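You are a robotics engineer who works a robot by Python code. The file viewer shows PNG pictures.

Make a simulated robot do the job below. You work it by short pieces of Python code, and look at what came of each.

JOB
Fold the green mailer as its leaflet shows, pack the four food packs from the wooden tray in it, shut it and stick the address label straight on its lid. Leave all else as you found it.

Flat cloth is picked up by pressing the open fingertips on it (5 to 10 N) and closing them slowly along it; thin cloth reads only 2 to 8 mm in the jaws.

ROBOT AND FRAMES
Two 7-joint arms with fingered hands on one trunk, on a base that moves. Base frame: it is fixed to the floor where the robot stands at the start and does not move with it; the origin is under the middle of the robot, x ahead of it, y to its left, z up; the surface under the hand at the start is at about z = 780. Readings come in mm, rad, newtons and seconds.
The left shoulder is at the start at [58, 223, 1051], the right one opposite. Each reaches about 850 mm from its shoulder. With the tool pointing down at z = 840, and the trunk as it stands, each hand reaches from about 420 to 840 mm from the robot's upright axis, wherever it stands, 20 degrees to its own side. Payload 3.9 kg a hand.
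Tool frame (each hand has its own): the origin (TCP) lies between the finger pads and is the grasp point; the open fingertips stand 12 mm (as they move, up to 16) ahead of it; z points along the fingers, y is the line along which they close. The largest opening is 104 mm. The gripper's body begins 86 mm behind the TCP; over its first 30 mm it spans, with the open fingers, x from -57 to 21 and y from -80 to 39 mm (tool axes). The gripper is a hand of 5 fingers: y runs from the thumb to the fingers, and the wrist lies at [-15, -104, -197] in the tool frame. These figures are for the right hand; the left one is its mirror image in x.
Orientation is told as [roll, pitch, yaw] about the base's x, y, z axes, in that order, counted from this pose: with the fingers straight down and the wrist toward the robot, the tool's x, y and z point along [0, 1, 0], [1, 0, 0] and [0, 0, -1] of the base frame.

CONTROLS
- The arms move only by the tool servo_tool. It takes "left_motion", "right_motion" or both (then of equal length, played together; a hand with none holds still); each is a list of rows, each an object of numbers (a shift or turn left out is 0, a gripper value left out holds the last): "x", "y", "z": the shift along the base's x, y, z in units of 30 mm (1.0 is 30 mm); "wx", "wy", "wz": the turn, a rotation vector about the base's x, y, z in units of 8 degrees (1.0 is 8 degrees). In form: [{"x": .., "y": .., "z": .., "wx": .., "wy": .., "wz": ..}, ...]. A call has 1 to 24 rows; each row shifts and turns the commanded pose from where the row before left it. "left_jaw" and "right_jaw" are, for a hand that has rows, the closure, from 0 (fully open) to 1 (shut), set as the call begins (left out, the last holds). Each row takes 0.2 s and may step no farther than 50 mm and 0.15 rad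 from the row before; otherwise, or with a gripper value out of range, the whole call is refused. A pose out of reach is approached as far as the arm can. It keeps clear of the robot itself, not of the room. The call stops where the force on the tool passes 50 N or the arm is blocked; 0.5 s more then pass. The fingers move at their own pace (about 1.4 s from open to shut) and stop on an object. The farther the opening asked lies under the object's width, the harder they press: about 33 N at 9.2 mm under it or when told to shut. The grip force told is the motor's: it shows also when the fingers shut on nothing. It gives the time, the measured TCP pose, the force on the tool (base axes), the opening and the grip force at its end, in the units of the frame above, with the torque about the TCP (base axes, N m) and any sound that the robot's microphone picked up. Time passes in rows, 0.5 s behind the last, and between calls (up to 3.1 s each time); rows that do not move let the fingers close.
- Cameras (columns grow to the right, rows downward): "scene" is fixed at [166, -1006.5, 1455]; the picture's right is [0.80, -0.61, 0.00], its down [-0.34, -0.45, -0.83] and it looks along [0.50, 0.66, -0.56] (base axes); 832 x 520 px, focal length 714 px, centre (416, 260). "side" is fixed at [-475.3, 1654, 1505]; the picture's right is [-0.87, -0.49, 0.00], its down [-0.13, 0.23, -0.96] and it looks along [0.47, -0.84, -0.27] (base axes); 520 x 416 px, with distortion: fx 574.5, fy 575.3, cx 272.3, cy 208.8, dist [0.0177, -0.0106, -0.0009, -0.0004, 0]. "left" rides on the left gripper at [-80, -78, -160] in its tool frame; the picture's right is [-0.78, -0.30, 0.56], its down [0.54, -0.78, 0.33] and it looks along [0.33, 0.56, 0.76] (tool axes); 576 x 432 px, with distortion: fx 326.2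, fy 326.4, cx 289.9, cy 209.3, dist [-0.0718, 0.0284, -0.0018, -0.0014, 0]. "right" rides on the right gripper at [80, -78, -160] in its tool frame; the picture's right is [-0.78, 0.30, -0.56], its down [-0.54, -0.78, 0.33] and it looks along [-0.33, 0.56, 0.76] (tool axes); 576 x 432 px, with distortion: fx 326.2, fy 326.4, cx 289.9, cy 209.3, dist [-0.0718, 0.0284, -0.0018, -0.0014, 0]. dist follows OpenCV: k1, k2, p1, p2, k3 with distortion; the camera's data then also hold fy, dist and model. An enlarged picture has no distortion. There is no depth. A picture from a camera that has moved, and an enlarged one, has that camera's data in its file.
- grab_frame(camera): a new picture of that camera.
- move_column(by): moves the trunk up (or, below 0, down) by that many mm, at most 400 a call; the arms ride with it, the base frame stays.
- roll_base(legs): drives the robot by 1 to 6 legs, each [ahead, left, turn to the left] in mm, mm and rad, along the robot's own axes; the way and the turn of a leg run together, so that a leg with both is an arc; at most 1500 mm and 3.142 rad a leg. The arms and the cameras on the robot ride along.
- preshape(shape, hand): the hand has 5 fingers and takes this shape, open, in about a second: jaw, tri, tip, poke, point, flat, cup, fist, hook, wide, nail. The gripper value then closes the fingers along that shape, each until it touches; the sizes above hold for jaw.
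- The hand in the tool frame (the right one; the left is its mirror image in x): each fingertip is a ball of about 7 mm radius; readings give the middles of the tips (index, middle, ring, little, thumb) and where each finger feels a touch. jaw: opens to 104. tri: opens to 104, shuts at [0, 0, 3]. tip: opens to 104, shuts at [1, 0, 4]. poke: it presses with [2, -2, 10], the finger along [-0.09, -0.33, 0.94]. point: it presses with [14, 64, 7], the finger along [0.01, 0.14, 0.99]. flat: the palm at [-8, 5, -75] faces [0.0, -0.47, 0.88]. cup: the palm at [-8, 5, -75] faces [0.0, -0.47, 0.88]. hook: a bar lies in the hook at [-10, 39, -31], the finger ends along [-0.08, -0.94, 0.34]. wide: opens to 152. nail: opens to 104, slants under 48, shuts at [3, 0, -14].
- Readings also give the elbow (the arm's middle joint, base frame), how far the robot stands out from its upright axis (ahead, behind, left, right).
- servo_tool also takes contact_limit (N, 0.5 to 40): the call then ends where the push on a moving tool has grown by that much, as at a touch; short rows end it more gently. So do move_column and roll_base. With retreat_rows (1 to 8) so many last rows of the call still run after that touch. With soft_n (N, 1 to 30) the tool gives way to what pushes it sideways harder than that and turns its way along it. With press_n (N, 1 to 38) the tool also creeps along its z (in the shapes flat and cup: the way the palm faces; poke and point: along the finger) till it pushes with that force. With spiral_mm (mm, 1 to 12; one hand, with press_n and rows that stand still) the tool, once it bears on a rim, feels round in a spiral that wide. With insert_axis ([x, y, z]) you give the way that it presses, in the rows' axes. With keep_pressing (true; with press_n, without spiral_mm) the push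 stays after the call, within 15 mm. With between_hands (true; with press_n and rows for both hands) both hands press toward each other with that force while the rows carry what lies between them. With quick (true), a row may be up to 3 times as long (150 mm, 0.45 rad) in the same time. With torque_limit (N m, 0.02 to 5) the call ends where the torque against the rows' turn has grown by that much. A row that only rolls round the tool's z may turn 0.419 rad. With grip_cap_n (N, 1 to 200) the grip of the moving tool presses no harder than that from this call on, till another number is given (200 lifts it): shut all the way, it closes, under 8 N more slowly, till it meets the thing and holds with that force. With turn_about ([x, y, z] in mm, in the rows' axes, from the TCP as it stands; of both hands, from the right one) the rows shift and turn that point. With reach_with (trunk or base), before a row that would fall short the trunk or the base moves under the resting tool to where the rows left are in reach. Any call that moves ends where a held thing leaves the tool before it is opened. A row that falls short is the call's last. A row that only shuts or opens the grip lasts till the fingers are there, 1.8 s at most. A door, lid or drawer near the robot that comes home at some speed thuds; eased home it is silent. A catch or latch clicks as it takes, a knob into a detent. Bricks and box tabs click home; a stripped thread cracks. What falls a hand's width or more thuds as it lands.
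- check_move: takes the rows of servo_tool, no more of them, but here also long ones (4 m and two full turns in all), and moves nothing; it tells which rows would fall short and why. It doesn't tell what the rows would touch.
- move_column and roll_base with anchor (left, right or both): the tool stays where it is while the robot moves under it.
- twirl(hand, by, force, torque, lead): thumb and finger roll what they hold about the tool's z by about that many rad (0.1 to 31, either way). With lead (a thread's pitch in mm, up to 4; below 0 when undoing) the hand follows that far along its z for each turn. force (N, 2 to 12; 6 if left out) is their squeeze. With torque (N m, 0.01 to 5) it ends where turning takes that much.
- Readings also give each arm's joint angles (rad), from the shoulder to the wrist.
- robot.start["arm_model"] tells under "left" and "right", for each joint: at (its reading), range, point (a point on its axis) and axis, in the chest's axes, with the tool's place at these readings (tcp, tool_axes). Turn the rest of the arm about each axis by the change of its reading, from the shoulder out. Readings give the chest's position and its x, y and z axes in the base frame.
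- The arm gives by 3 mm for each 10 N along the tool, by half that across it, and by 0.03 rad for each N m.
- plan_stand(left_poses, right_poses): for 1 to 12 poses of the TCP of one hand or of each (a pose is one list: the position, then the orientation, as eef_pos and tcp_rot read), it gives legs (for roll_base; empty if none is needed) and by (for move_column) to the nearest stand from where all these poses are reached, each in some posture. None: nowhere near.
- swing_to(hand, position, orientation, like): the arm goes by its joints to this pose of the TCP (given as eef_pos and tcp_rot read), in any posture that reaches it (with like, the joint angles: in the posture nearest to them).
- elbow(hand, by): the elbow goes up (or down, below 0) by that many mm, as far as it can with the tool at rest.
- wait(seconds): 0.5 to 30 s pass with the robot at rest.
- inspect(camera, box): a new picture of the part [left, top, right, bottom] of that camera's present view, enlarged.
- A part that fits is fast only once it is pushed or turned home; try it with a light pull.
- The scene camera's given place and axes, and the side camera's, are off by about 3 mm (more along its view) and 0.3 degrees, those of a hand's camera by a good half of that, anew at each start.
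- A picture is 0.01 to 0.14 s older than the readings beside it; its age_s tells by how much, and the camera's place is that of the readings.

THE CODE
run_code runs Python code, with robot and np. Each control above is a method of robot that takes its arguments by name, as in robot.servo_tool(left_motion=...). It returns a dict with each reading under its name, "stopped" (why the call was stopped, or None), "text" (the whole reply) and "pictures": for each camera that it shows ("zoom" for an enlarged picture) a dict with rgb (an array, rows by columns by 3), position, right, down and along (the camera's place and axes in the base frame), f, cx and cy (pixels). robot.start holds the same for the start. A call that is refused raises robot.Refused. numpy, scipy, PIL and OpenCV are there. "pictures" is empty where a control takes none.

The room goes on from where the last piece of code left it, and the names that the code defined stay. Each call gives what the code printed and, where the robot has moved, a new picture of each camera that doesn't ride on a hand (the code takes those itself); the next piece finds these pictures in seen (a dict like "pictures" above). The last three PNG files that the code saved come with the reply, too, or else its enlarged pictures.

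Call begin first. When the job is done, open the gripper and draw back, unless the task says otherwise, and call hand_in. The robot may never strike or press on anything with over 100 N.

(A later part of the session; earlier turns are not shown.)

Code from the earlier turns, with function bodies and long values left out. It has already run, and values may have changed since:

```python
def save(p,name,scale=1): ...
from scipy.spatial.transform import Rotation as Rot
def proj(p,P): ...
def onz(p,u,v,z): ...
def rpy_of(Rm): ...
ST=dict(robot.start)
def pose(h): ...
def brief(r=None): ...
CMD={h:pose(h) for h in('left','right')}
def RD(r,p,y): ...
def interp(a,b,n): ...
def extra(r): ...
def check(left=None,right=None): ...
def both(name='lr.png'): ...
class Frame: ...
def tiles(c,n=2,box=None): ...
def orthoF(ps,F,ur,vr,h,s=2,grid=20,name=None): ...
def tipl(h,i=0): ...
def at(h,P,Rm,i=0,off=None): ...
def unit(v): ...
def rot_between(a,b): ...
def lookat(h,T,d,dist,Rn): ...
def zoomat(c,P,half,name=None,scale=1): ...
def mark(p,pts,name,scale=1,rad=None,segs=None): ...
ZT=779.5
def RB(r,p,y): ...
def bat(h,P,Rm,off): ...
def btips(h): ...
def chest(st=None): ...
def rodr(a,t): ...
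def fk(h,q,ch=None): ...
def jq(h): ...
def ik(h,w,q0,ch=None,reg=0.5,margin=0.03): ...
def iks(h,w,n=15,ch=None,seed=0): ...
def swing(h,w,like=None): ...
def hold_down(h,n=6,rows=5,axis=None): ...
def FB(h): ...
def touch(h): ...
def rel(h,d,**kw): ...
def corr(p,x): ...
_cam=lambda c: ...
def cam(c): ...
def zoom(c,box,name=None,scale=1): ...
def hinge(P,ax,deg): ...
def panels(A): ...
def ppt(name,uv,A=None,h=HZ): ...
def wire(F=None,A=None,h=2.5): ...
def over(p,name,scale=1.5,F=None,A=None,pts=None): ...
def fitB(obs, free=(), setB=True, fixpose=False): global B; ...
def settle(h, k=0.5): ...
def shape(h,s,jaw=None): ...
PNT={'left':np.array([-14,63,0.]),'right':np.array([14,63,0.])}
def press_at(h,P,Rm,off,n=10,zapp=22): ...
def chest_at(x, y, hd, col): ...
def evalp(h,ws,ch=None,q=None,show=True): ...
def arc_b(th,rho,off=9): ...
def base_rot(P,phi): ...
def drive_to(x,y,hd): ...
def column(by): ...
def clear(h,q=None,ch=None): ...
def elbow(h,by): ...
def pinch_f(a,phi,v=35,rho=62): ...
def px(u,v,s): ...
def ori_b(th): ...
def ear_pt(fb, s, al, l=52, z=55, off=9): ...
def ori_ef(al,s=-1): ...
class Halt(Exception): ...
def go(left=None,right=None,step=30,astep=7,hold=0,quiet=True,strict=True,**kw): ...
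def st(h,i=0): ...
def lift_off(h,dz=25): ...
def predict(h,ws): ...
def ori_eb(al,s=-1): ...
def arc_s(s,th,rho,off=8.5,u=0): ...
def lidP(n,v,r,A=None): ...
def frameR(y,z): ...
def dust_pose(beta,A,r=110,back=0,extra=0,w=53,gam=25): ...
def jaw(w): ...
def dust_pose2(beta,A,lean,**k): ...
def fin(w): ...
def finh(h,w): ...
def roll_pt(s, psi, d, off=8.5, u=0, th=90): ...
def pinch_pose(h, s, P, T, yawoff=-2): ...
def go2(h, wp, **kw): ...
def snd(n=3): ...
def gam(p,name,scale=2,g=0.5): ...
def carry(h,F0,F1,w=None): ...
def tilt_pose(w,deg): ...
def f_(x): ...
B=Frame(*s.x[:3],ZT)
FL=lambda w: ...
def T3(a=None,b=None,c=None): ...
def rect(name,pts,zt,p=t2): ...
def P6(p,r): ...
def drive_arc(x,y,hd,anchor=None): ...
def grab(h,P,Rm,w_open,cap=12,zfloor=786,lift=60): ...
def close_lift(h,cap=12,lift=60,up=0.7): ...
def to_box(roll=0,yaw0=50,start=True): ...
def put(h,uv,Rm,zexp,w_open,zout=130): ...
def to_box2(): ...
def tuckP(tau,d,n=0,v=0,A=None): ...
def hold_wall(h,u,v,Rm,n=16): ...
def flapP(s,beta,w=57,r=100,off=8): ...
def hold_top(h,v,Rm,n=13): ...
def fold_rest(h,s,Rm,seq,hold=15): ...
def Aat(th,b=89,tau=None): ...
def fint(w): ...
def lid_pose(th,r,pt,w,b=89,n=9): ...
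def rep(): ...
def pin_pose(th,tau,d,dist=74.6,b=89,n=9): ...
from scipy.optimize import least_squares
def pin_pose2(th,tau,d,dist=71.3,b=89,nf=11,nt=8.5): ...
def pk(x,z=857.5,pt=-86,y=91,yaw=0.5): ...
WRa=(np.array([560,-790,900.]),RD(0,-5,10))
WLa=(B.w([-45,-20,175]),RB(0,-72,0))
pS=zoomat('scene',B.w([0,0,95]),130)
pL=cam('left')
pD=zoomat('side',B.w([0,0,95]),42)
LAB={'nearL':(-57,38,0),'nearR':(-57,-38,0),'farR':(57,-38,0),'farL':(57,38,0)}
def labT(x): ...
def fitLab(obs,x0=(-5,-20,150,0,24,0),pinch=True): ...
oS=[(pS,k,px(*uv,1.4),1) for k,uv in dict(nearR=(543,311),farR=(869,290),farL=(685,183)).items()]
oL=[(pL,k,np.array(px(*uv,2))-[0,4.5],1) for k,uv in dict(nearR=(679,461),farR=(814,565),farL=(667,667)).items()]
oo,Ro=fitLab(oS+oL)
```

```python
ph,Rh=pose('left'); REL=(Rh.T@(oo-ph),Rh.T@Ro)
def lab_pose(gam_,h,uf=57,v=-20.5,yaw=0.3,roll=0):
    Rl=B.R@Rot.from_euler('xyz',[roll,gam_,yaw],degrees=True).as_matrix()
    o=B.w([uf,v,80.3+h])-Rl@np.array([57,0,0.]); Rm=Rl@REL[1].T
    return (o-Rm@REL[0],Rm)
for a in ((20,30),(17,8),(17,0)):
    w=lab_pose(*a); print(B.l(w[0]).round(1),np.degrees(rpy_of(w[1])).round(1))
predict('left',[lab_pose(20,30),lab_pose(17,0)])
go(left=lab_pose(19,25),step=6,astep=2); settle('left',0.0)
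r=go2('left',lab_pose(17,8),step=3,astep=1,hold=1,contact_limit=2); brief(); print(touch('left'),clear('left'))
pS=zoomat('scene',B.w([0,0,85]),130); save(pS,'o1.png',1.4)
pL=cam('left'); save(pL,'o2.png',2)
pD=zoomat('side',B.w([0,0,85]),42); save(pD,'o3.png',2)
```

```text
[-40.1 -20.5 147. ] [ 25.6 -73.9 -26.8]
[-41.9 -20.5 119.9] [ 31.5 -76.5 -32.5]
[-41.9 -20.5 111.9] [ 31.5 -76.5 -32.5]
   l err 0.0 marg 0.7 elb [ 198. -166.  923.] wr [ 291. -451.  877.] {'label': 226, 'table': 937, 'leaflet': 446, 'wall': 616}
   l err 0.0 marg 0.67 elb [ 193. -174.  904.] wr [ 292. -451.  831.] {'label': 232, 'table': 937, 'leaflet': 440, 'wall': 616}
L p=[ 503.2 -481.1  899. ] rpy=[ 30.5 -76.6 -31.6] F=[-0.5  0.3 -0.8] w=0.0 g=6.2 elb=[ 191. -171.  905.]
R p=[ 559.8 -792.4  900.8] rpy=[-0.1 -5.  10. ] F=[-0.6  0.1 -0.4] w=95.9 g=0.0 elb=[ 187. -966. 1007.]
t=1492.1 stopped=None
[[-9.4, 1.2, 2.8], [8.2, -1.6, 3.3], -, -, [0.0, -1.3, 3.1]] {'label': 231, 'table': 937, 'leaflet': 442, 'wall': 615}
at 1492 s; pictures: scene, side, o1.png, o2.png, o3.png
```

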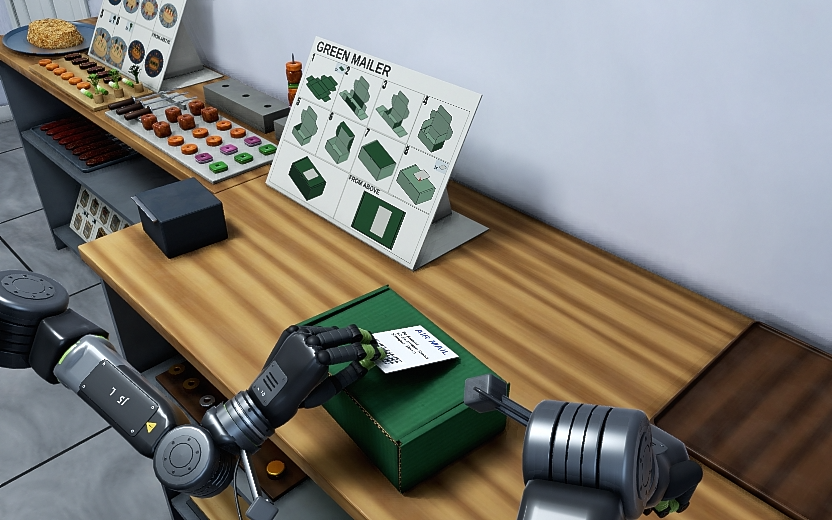

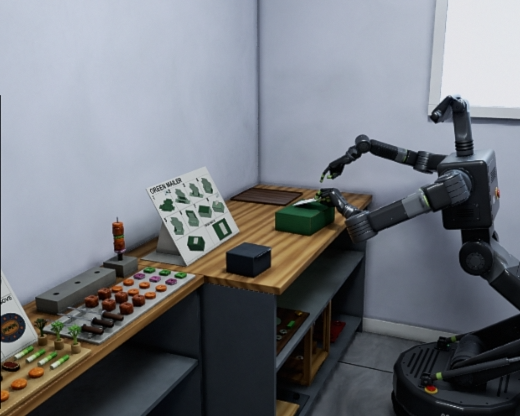

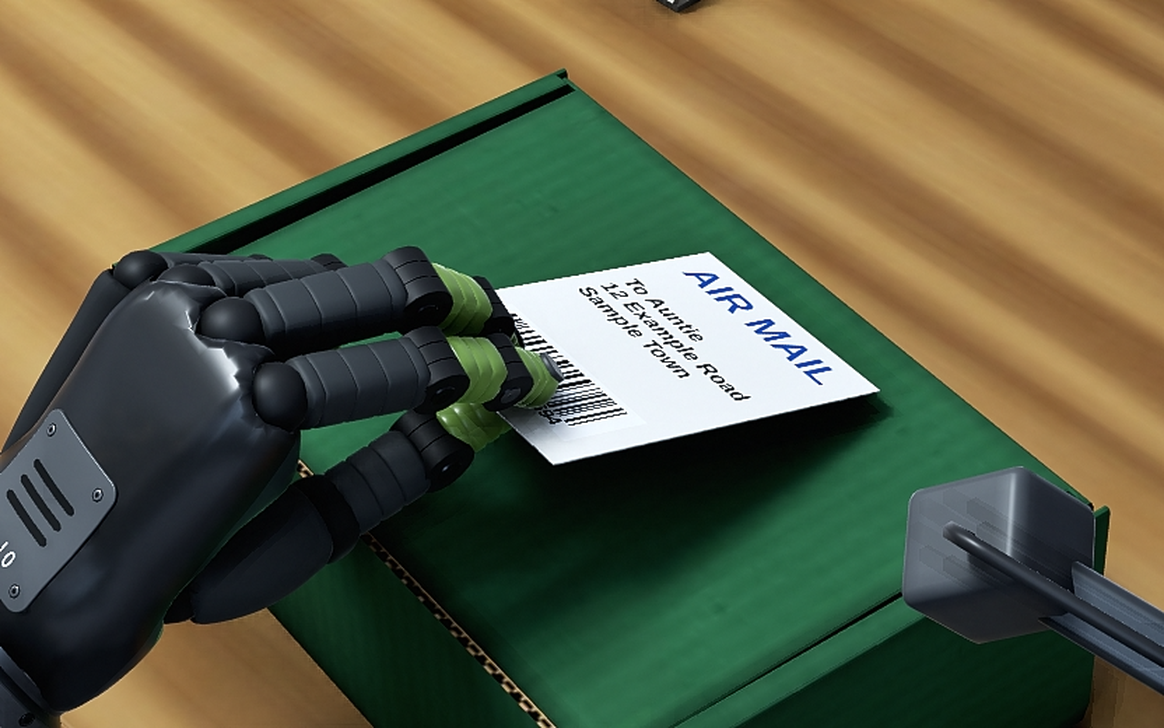

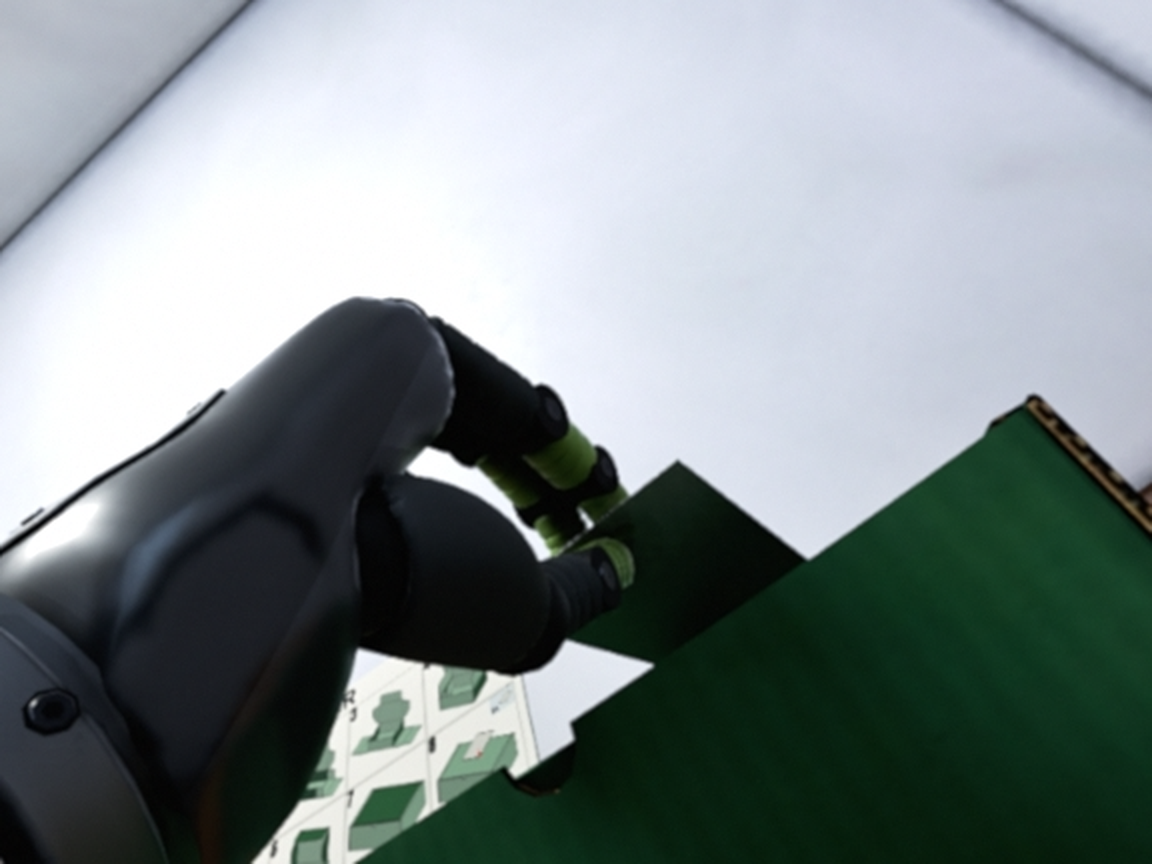

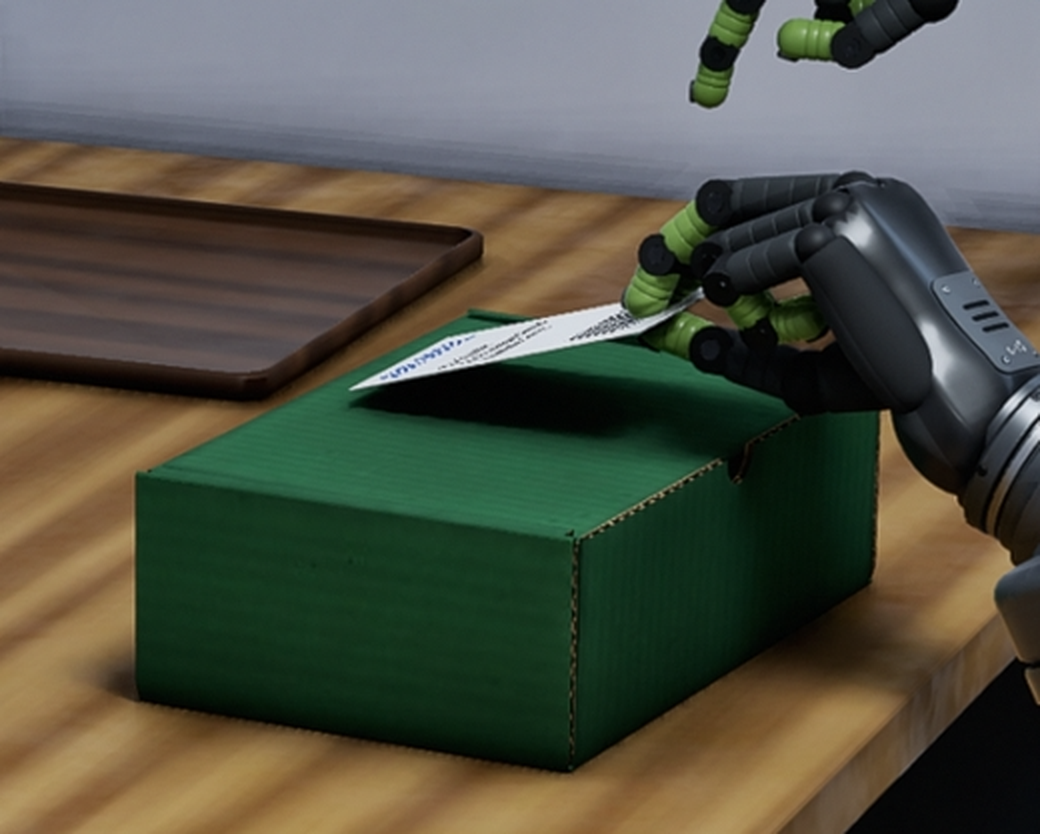

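```python
oS=[(pS,k,px(*uv,1.4),1) for k,uv in dict(nearR=(553,465),farR=(880,391),farL=(709,252)).items()]
oL=[(pL,k,np.array(px(*uv,2))-[0,4.5],1) for k,uv in dict(nearR=(678,460),farR=(814,564),farL=(667,664)).items()]
print('scene');fitLab(oS,(0,-20,105,0,17,0)); print('all'); oo,Ro=fitLab(oS+oL,(0,-20,105,0,17,0))
RPR=RB(0,-8,60)
WR=[bat('right',[40,-150,180],RB(0,-6,35),PNT['right']),bat('right',[46,-21,150],RPR,PNT['right'])]
predict('right',WR+[bat('right',[46,-21,88],RPR,PNT['right'])]); print(PNT['right'])
go(right=(CMD['right'][0]+[0,0,70],CMD['right'][1]),step=25)
go(right=WR,step=20,astep=6); brief(); st('right'); print(clear('right'))
pR=cam('right'); save(pR,'o1.png',2)
pD=zoomat('side',B.w([0,0,105]),48); save(pD,'o3.png',2)
```

```text
scene
centre [  2.8 -21.4 104.4] roll,pitch,yaw [-0.4 17.5  0.2] res [ 0.   0.  -0.1 -0.   0.1  0.  -0. ]
{'nearL': [-51.8, 16.4, 121.3], 'nearR': [-51.4, -59.6, 121.8], 'farR': [57.3, -59.2, 87.5], 'farL': [56.9, 16.8, 87.0]}
pinch in label [-46.    0.4  -0. ]
all
centre [  1.9 -21.2 105.6] roll,pitch,yaw [-0.2 17.   0.1] res [-1.1 -0.1 -0.7 -1.  -0.4 -1.3  0.9 -0.5  1.1 -0.1  1.1  0.7 -0.4]
{'nearL': [-52.7, 16.7, 122.2], 'nearR': [-52.5, -59.3, 122.4], 'farR': [56.6, -59.1, 89.1], 'farL': [56.4, 16.9, 88.9]}
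pinch in label [-44.8   0.1  -0.5]
   r err 0.0 marg 0.77 elb [ 229. -911. 1020.] wr [ 450. -741. 1138.] {'label': 762, 'table': 280, 'leaflet': 606, 'wall': 163}
   r err 0.0 marg 0.69 elb [ 269. -804. 1011.] wr [ 522. -663. 1102.] {'label': 676, 'table': 221, 'leaflet': 495, 'wall': 266}
   r err 0.0 marg 0.7 elb [ 263. -808.  978.] wr [ 522. -663. 1040.] {'label': 659, 'table': 172, 'leaflet': 474, 'wall': 263}
[14. 63.  0.]
L p=[ 502.8 -480.8  899.1] rpy=[ 30.5 -76.5 -31.3] F=[ 0.2  0.  -0.7] w=0.0 g=6.1 elb=[ 195. -171.  905.]
R p=[ 573.6 -540.9  920.4] rpy=[ 0.3 -8.1 59.6] F=[-0.7  0.6 -0.7] w=95.9 g=0.1 elb=[ 267. -805. 1015.]
t=1496.6 stopped=None
r tip [ 47.3 -20.6 149.9] F [-0.7  0.6 -0.7]  
{'label': 674, 'table': 222, 'leaflet': 494, 'wall': 265}
at 1497 s; pictures: scene, side, o1.png, o3.png
```

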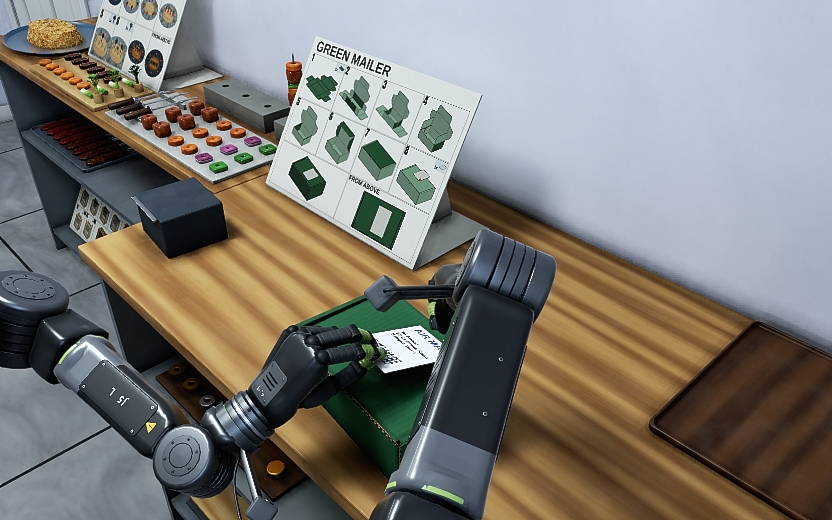

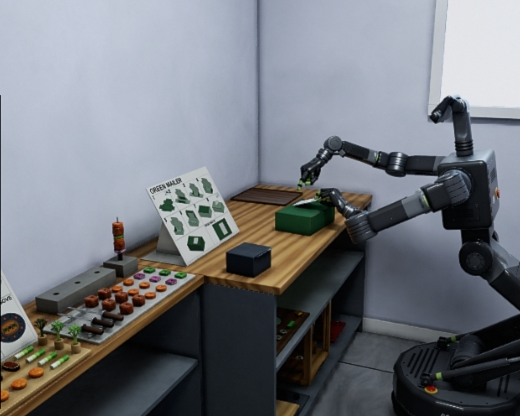

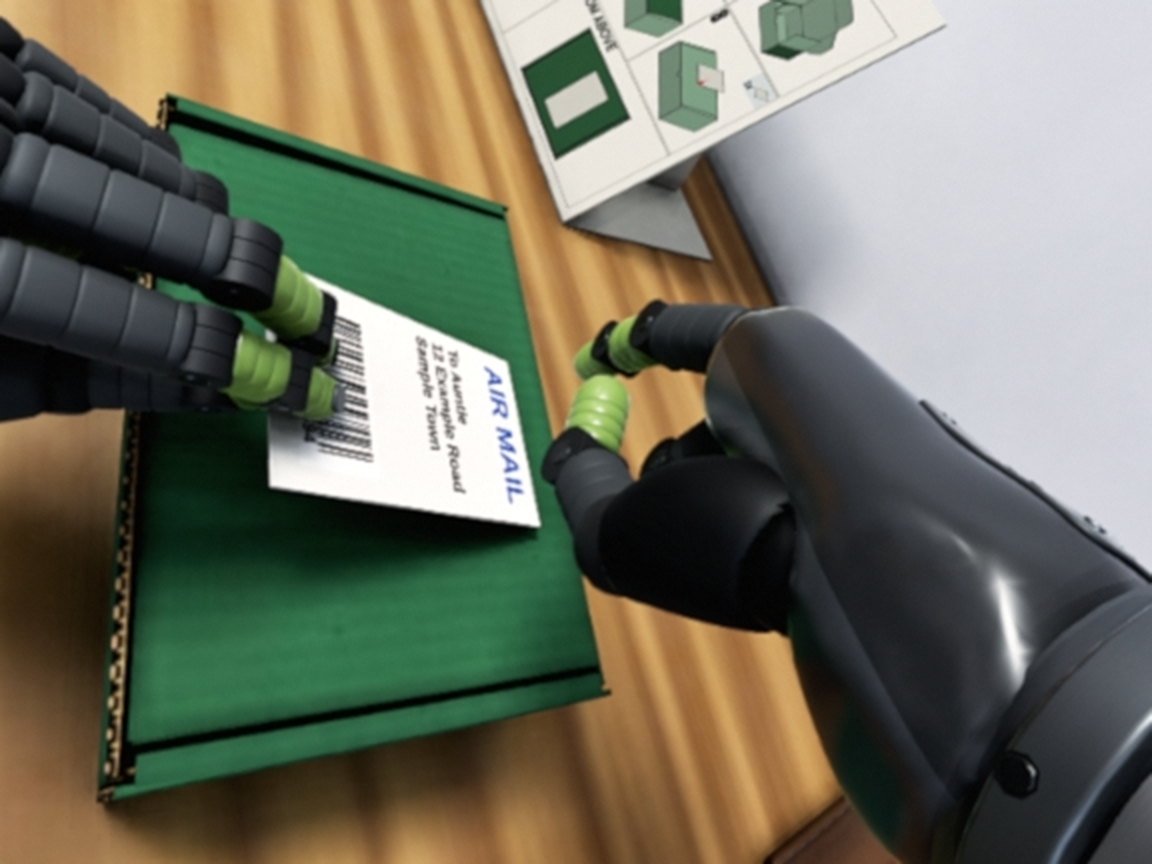

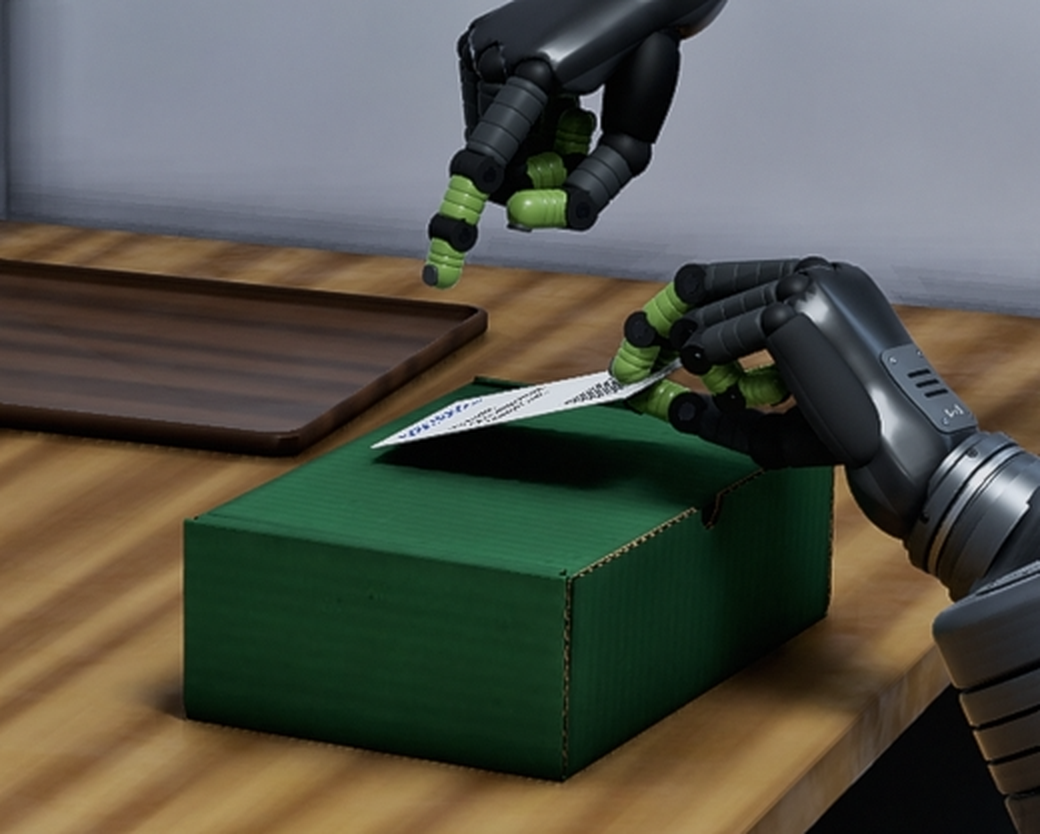

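```python
oR=[(pR,k,px(*uv,2),1) for k,uv in dict(nearR=(269,488),farR=(540,527),farL=(507,360)).items()]
fitLab(oR,(0,-20,105,0,17,0))
def edge(p,a,b,z,s=2):
    A=B.l(onz(p,*px(*a,s),ZT+z)); Bq=B.l(onz(p,*px(*b,s),ZT+z)); d=Bq-A; print(A.round(1),Bq.round(1),'dir',round(np.degrees(np.arctan2(d[1],d[0])),2))
edge(pR,(135,745),(598,667),80); edge(pR,(180,119),(504,216),80); edge(pR,(598,667),(505,216),80); edge(pR,(112,799),(610,692),82); edge(pR,(168,94),(508,207),82)
r=go2('left',lab_pose(17,2.5,uf=57.5,v=-20.5,yaw=0.3),step=1.5,astep=1,hold=1,contact_limit=2); brief(); print(touch('left'))
go(right=bat('right',[46,-21,108],RPR,PNT['right']),step=8); st('right')
pR=cam('right'); save(pR,'o1.png',2)
pD=zoomat('side',B.w([10,-20,95]),26); save(pD,'o3.png',2)
```

```text
centre [  4.2 -21.9 104.1] roll,pitch,yaw [ 0.2 17.5  0.5] res [-0.1  0.1 -0.1 -0.3  0.1  0.3 -0.1]
{'nearL': [-50.5, 15.6, 121.3], 'nearR': [-49.9, -60.4, 121.1], 'farR': [58.9, -59.4, 86.9], 'farL': [58.3, 16.6, 87.2]}
pinch in label [-47.8   1.5  -0.2]
[ -73.6 -114.7   80. ] [  78.7 -115.    80. ] dir -0.12
[-71.6 109.4  80. ] [ 79.  113.8  80. ] dir 1.65
[  78.7 -115.    80. ] [ 79.7 114.   80. ] dir 89.75
[ -77.9 -126.    82. ] [  80.3 -125.    82. ] dir 0.37
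[-76.5 118.8  82. ] [ 81.4 119.2  82. ] dir 0.14
L p=[ 504.9 -481.2  893.6] rpy=[ 30.5 -76.5 -31.5] F=[ 0.3  0.9 -0.6] w=0.0 g=5.4 elb=[ 193. -175.  902.]
R p=[ 573.7 -540.9  920.1] rpy=[ 0.3 -8.1 59.6] F=[ 0.  -0.6  0.2] w=95.9 g=0.0 elb=[ 267. -805. 1014.]
t=1497.7 stopped=None
[[-8.6, 0.3, 2.8], [7.8, -0.6, 3.5], -, -, [1.7, -0.7, 3.2]]
r tip [ 48.4 -21.9 107.9] F [-0.3  0.2 -0.3]
at 1499 s; pictures: scene, side, o1.png, o3.png
```

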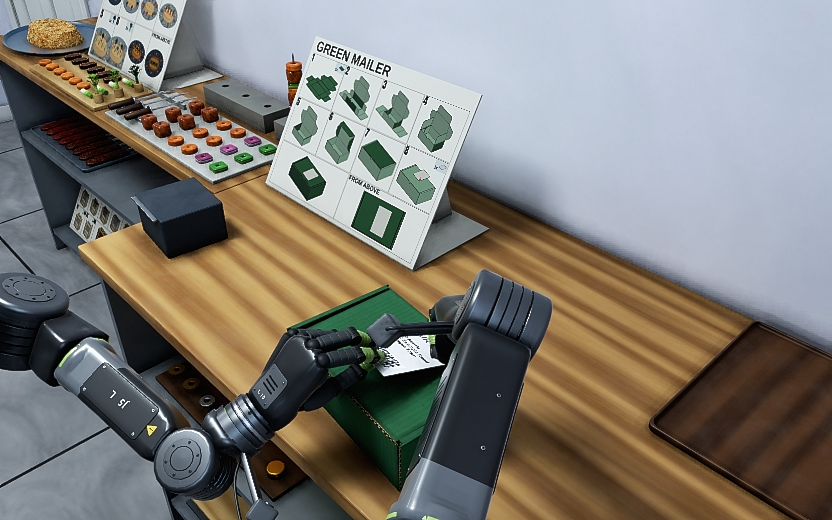

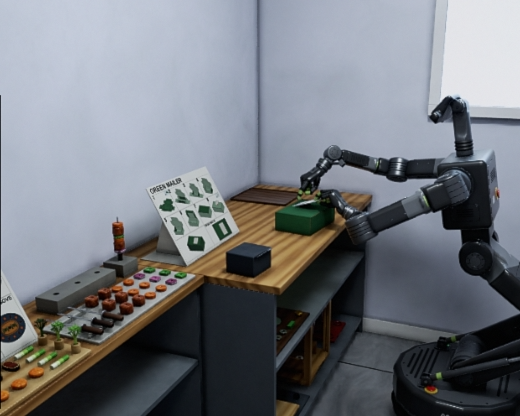

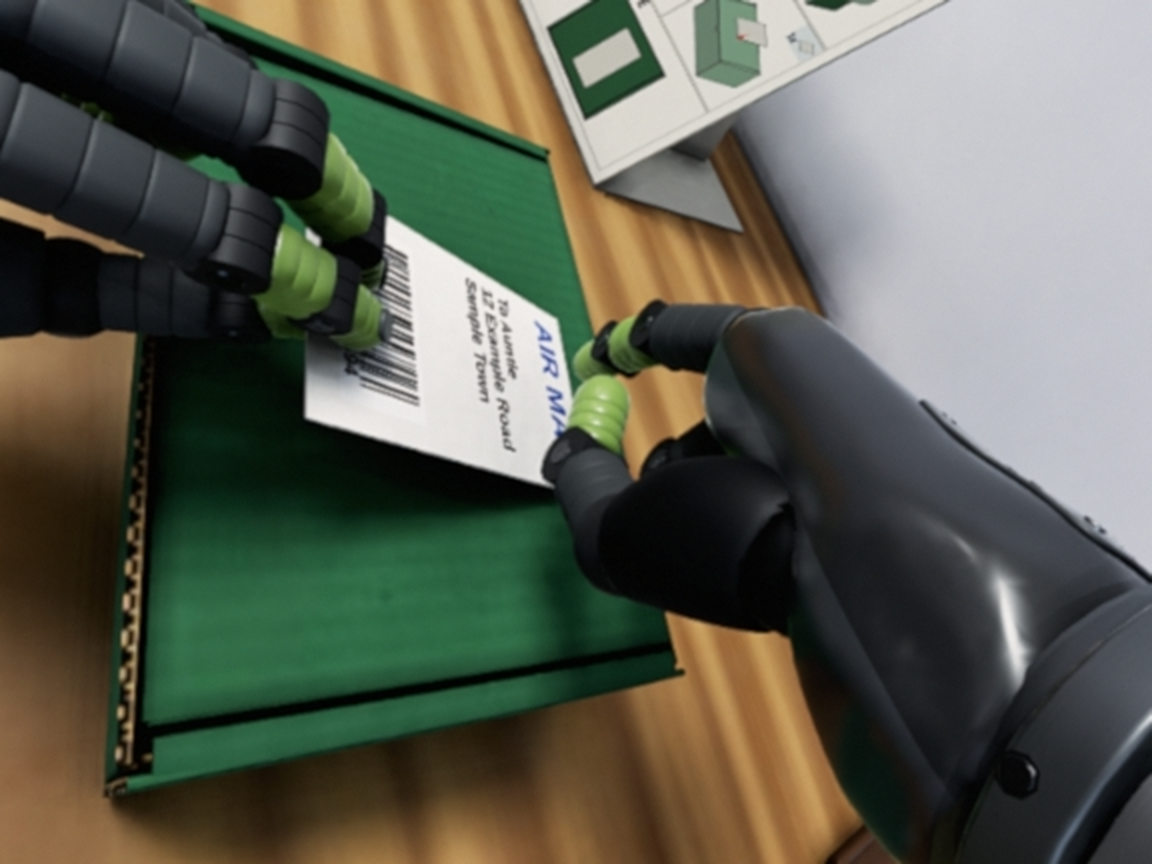

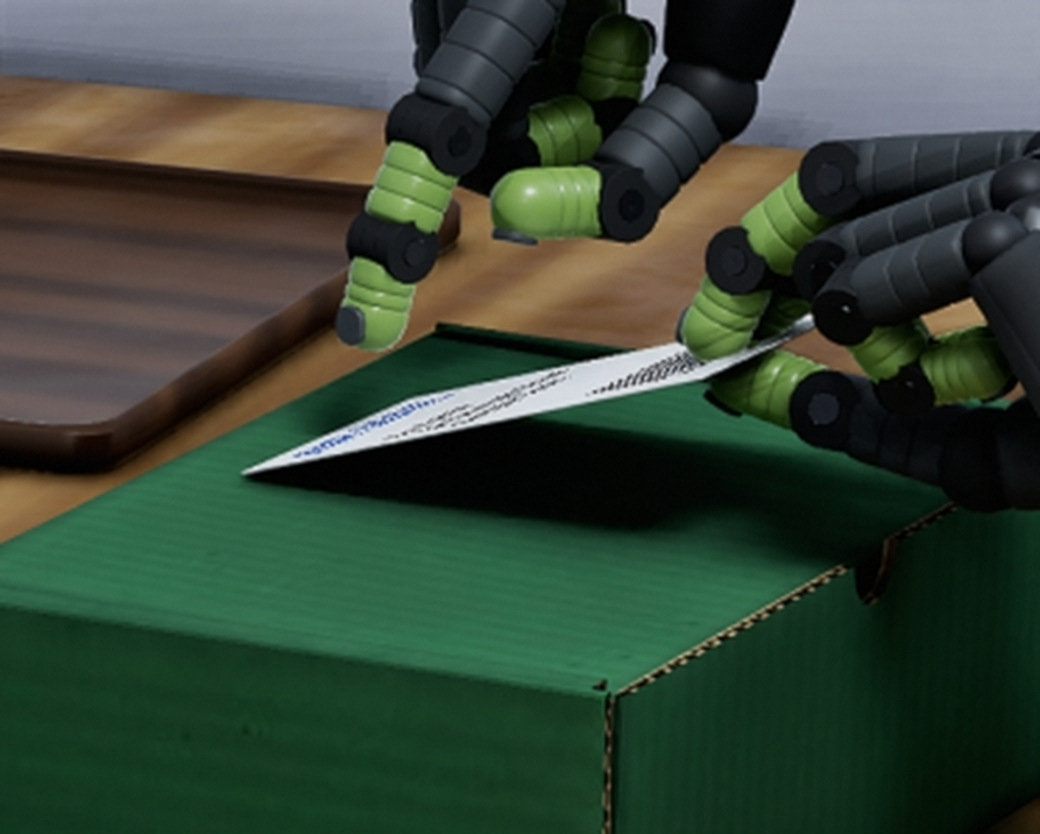

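```python
r=go2('left',lab_pose(15.5,1.2,uf=57.5,v=-20.5,yaw=0.3),step=1.5,astep=1,hold=1,contact_limit=2.5); print(B.l(pose('left')[0]),FB('left'),touch('left'))
go(right=bat('right',[45,-20.5,97],RPR,PNT['right']),step=4); st('right')
r=go2('right',bat('right',[45,-20.5,87],RPR,PNT['right']),step=1.2,contact_limit=1.5); st('right')
hold_down('right',2.5,rows=5,axis=[0,0,-1]); print(FB('left'),touch('left'))
pR=cam('right'); save(pR,'o1.png',2)
pD=zoomat('side',B.w([10,-20,95]),26); save(pD,'o3.png',2)
```

```text
[-43.7 -22.7 109.5] [-0.7 -0.5  0. ] [[-8.6, 1.1, 3.9], [8.0, -1.4, 3.0], -, -, [1.1, -0.8, 2.5]]
r tip [ 46.9 -20.6  97.2] F [ 0.3 -0.  -0.8]  
STOP stopped in row 9 (right hand): the force on the tool changed by as much as was asked; the 
r tip [ 44.5 -21.3  89.5] F [ 0.4 -0.1  2.6] [[15.4, 61.5, 5.0], -, -, -, -] stopped in row 9 (right hand): the force on the tool changed
hold right [ 44.3 -21.5  89.3] [0.53, 0.22, 2.15] left_mean force: [-0.17, 0.17, -0.57] | left_touch: [[-9.9, 0.7, 3.1], [9.2, -1.7, 2.5], -, -, [0.0, -1.2, 3.1]] | right_mean force: [0.53, 0.22, 2.15] | right_still pressing with: 2.5 | right_touch: [[15.1, 61.0, 5.0], -, -, -, -]
[-0.2  0.2 -0.6] [[-9.9, 0.7, 3.1], [9.2, -1.7, 2.5], -, -, [0.0, -1.2, 3.1]]
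at 1505 s; pictures: scene, side, o1.png, o3.png
```

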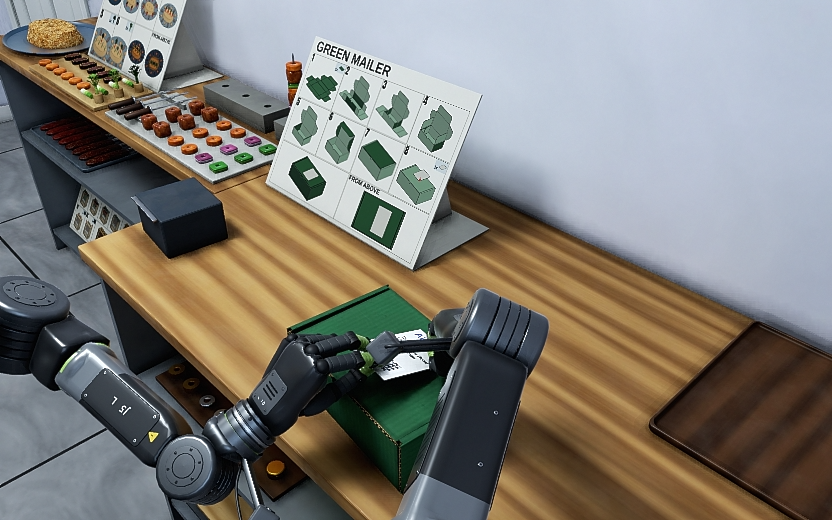

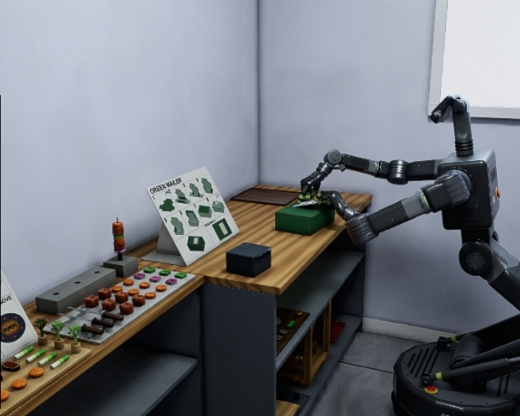

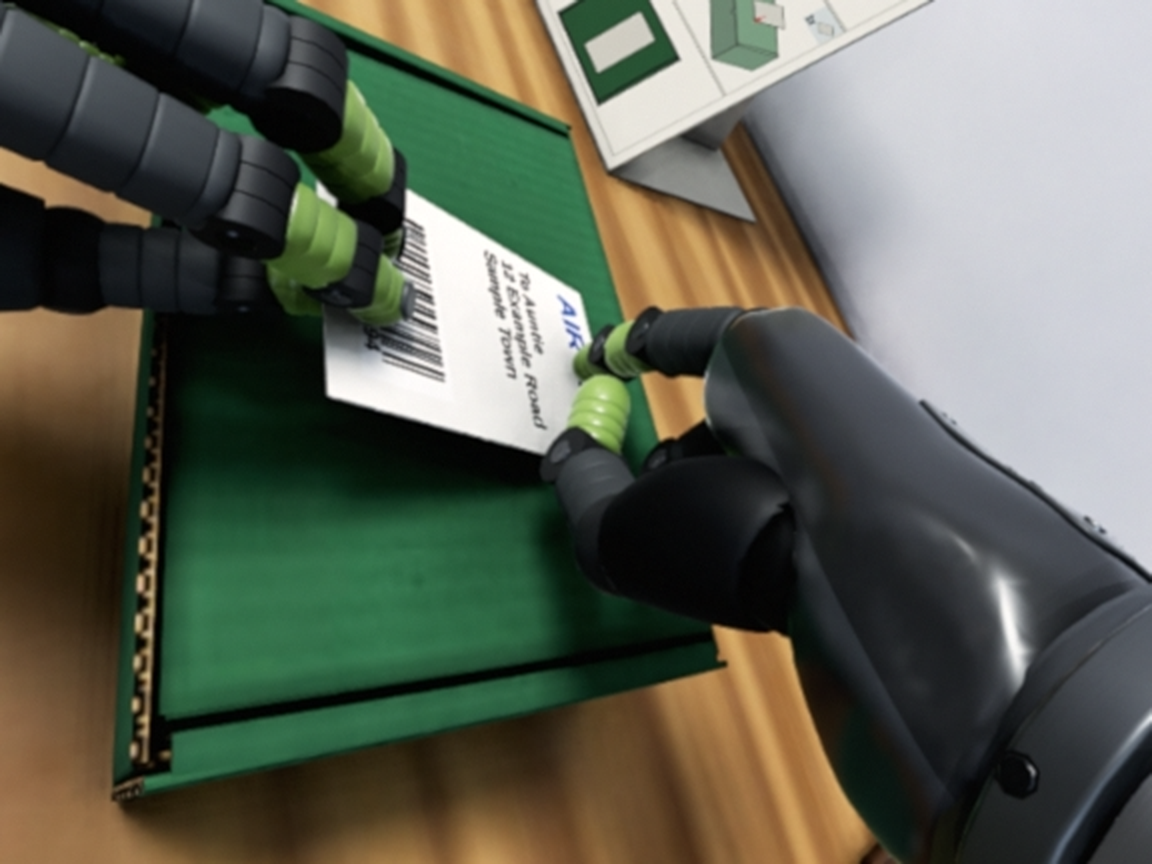

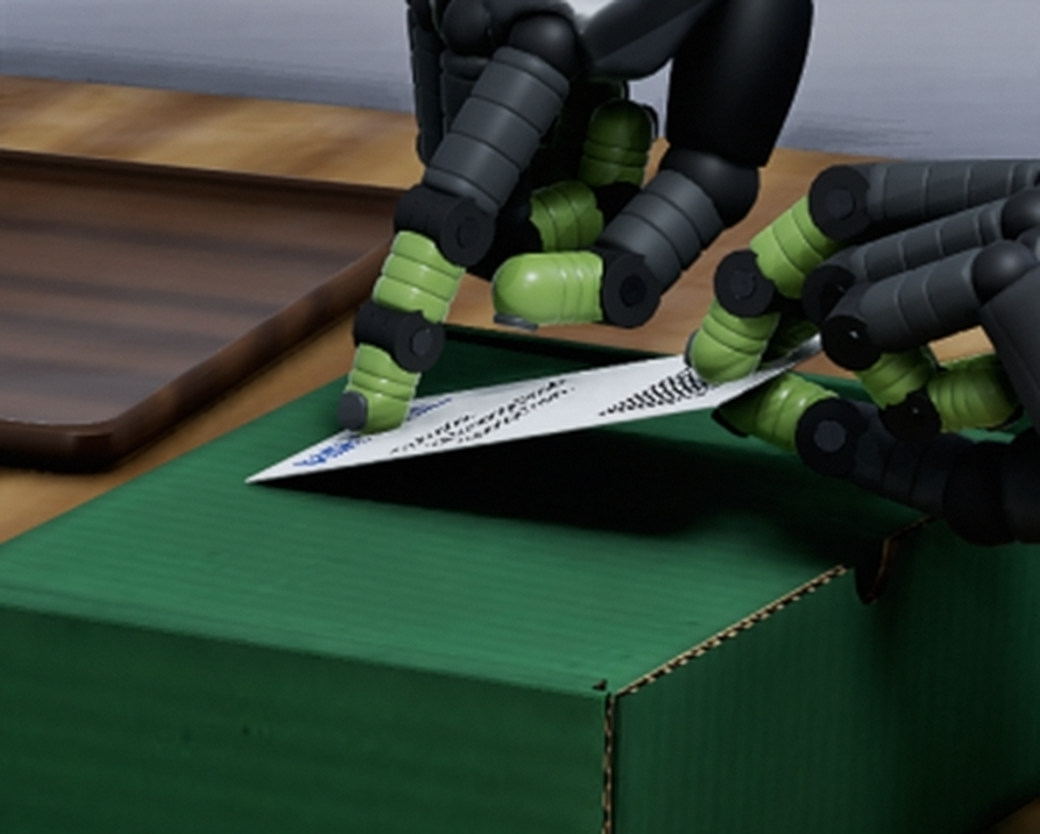

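```python
r=go2('left',CMD['left'],hold=3,left_jaw=jaw(9)); print(btips('left')[[0,1,4]].round(1),FB('left'),touch('left'),FB('right'))
P0=CMD['left']
r=go2('left',(P0[0]+B.R@[-10,0,-1],P0[1]),step=2,contact_limit=3); print(btips('left')[[0,1,4]].round(1),FB('left'),touch('left'),FB('right'))
pR=cam('right'); save(pR,'o1.png',2)
pD=zoomat('side',B.w([10,-20,95]),26); save(pD,'o3.png',2)
```

```text
[[-37.9 -32.2 118.1]
 [-37.8 -14.5 119.1]
 [-42.7 -20.4  98.8]] [-0.1 -0.2 -0.2] [-, -, -, -, [1.3, -4.2, 3.4]] [0.7 0.2 2.7]
[[-48.5 -31.3 116.2]
 [-48.4 -13.6 117.2]
 [-54.9 -19.9  96.8]] [-0.1  0.1  0.2] [-, -, -, -, [1.1, -4.7, 1.7]] [ 1.  -0.   2.8]
at 1510 s; pictures: scene, side, o1.png, o3.png
```

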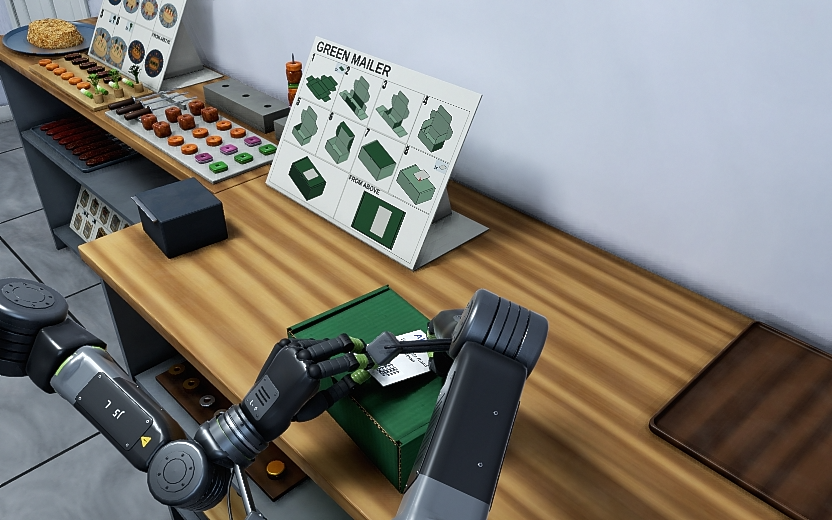

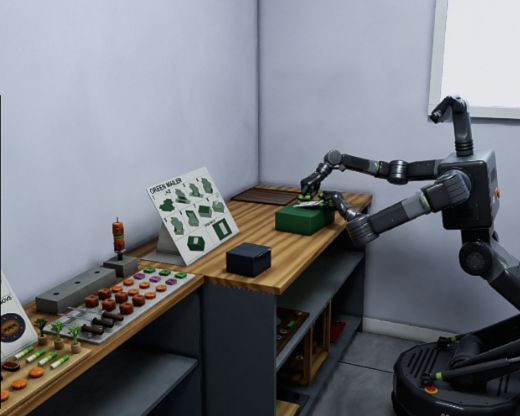

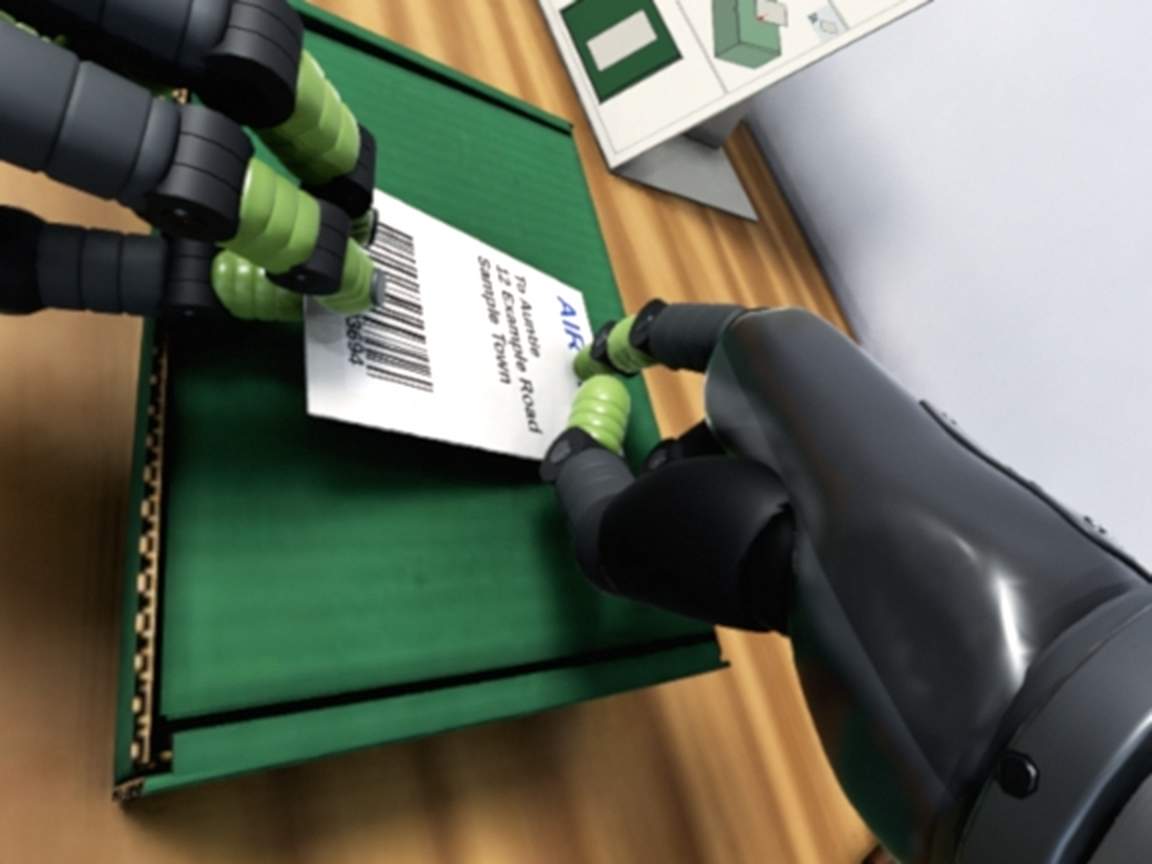

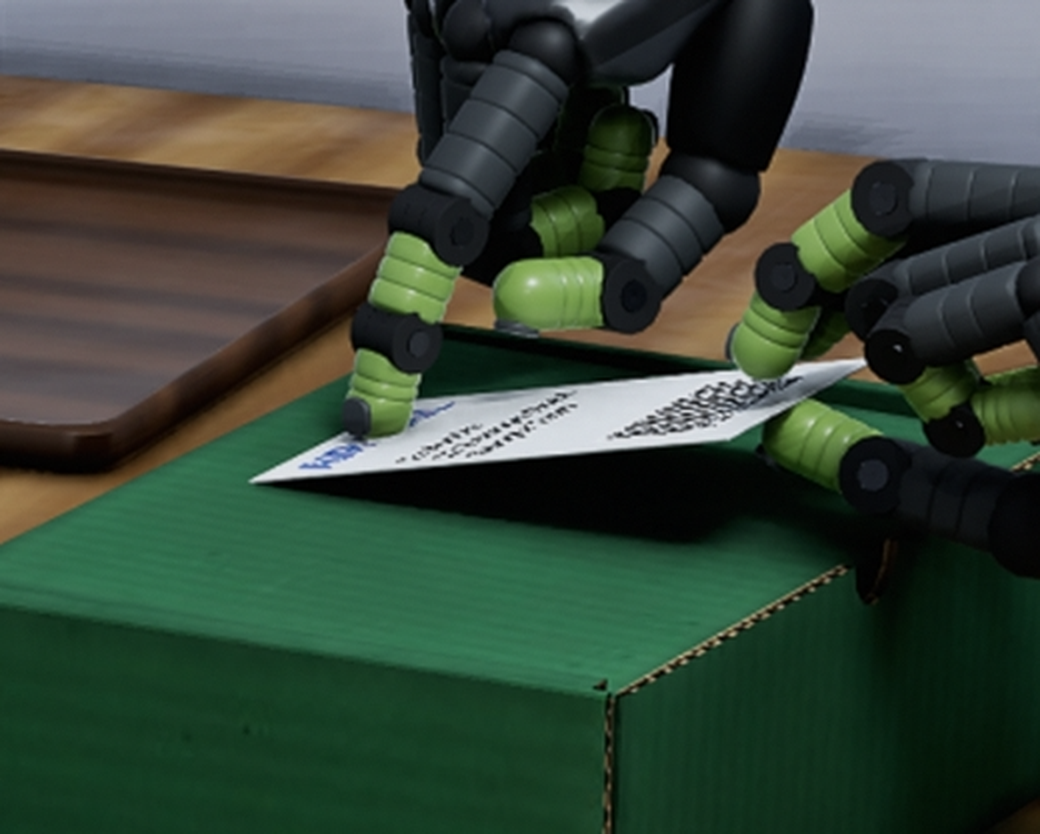

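```python
P0=CMD['left']
r=go2('left',(P0[0]+B.R@[-16,0,-1],P0[1]),step=1.5,hold=2,contact_limit=3); print(btips('left')[[0,1,4]].round(1),FB('left'),touch('left'),FB('right'),extra(r))
r=go2('left',(CMD['left'][0]+B.R@[-30,0,15],P0[1]),step=6); st('right')
pR=cam('right'); save(pR,'o1.png',2)
pD=zoomat('side',B.w([10,-20,95]),26); save(pD,'o3.png',2)
```

```text
[[-64.4 -31.9 117.5]
 [-63.8 -14.3 119.6]
 [-69.1 -20.4  95.5]] [-0.3 -0.1 -0.1]  [-0.  -0.7  1.1] left_mean force: [-0.34, -0.08, -0.1]
right_mean force: [-0.01, -0.74, 1.05]
right_still pressing with: 2.5
right_touch: [[14.2, 62.2, 7.0], -, -, -, -]
r tip [ 45.4 -19.8  86. ] F [ 0.5 -1.   1.9] [[14.3, 62.1, 4.9], -, -, -, -]
at 1515 s; pictures: scene, side, o1.png, o3.png
```

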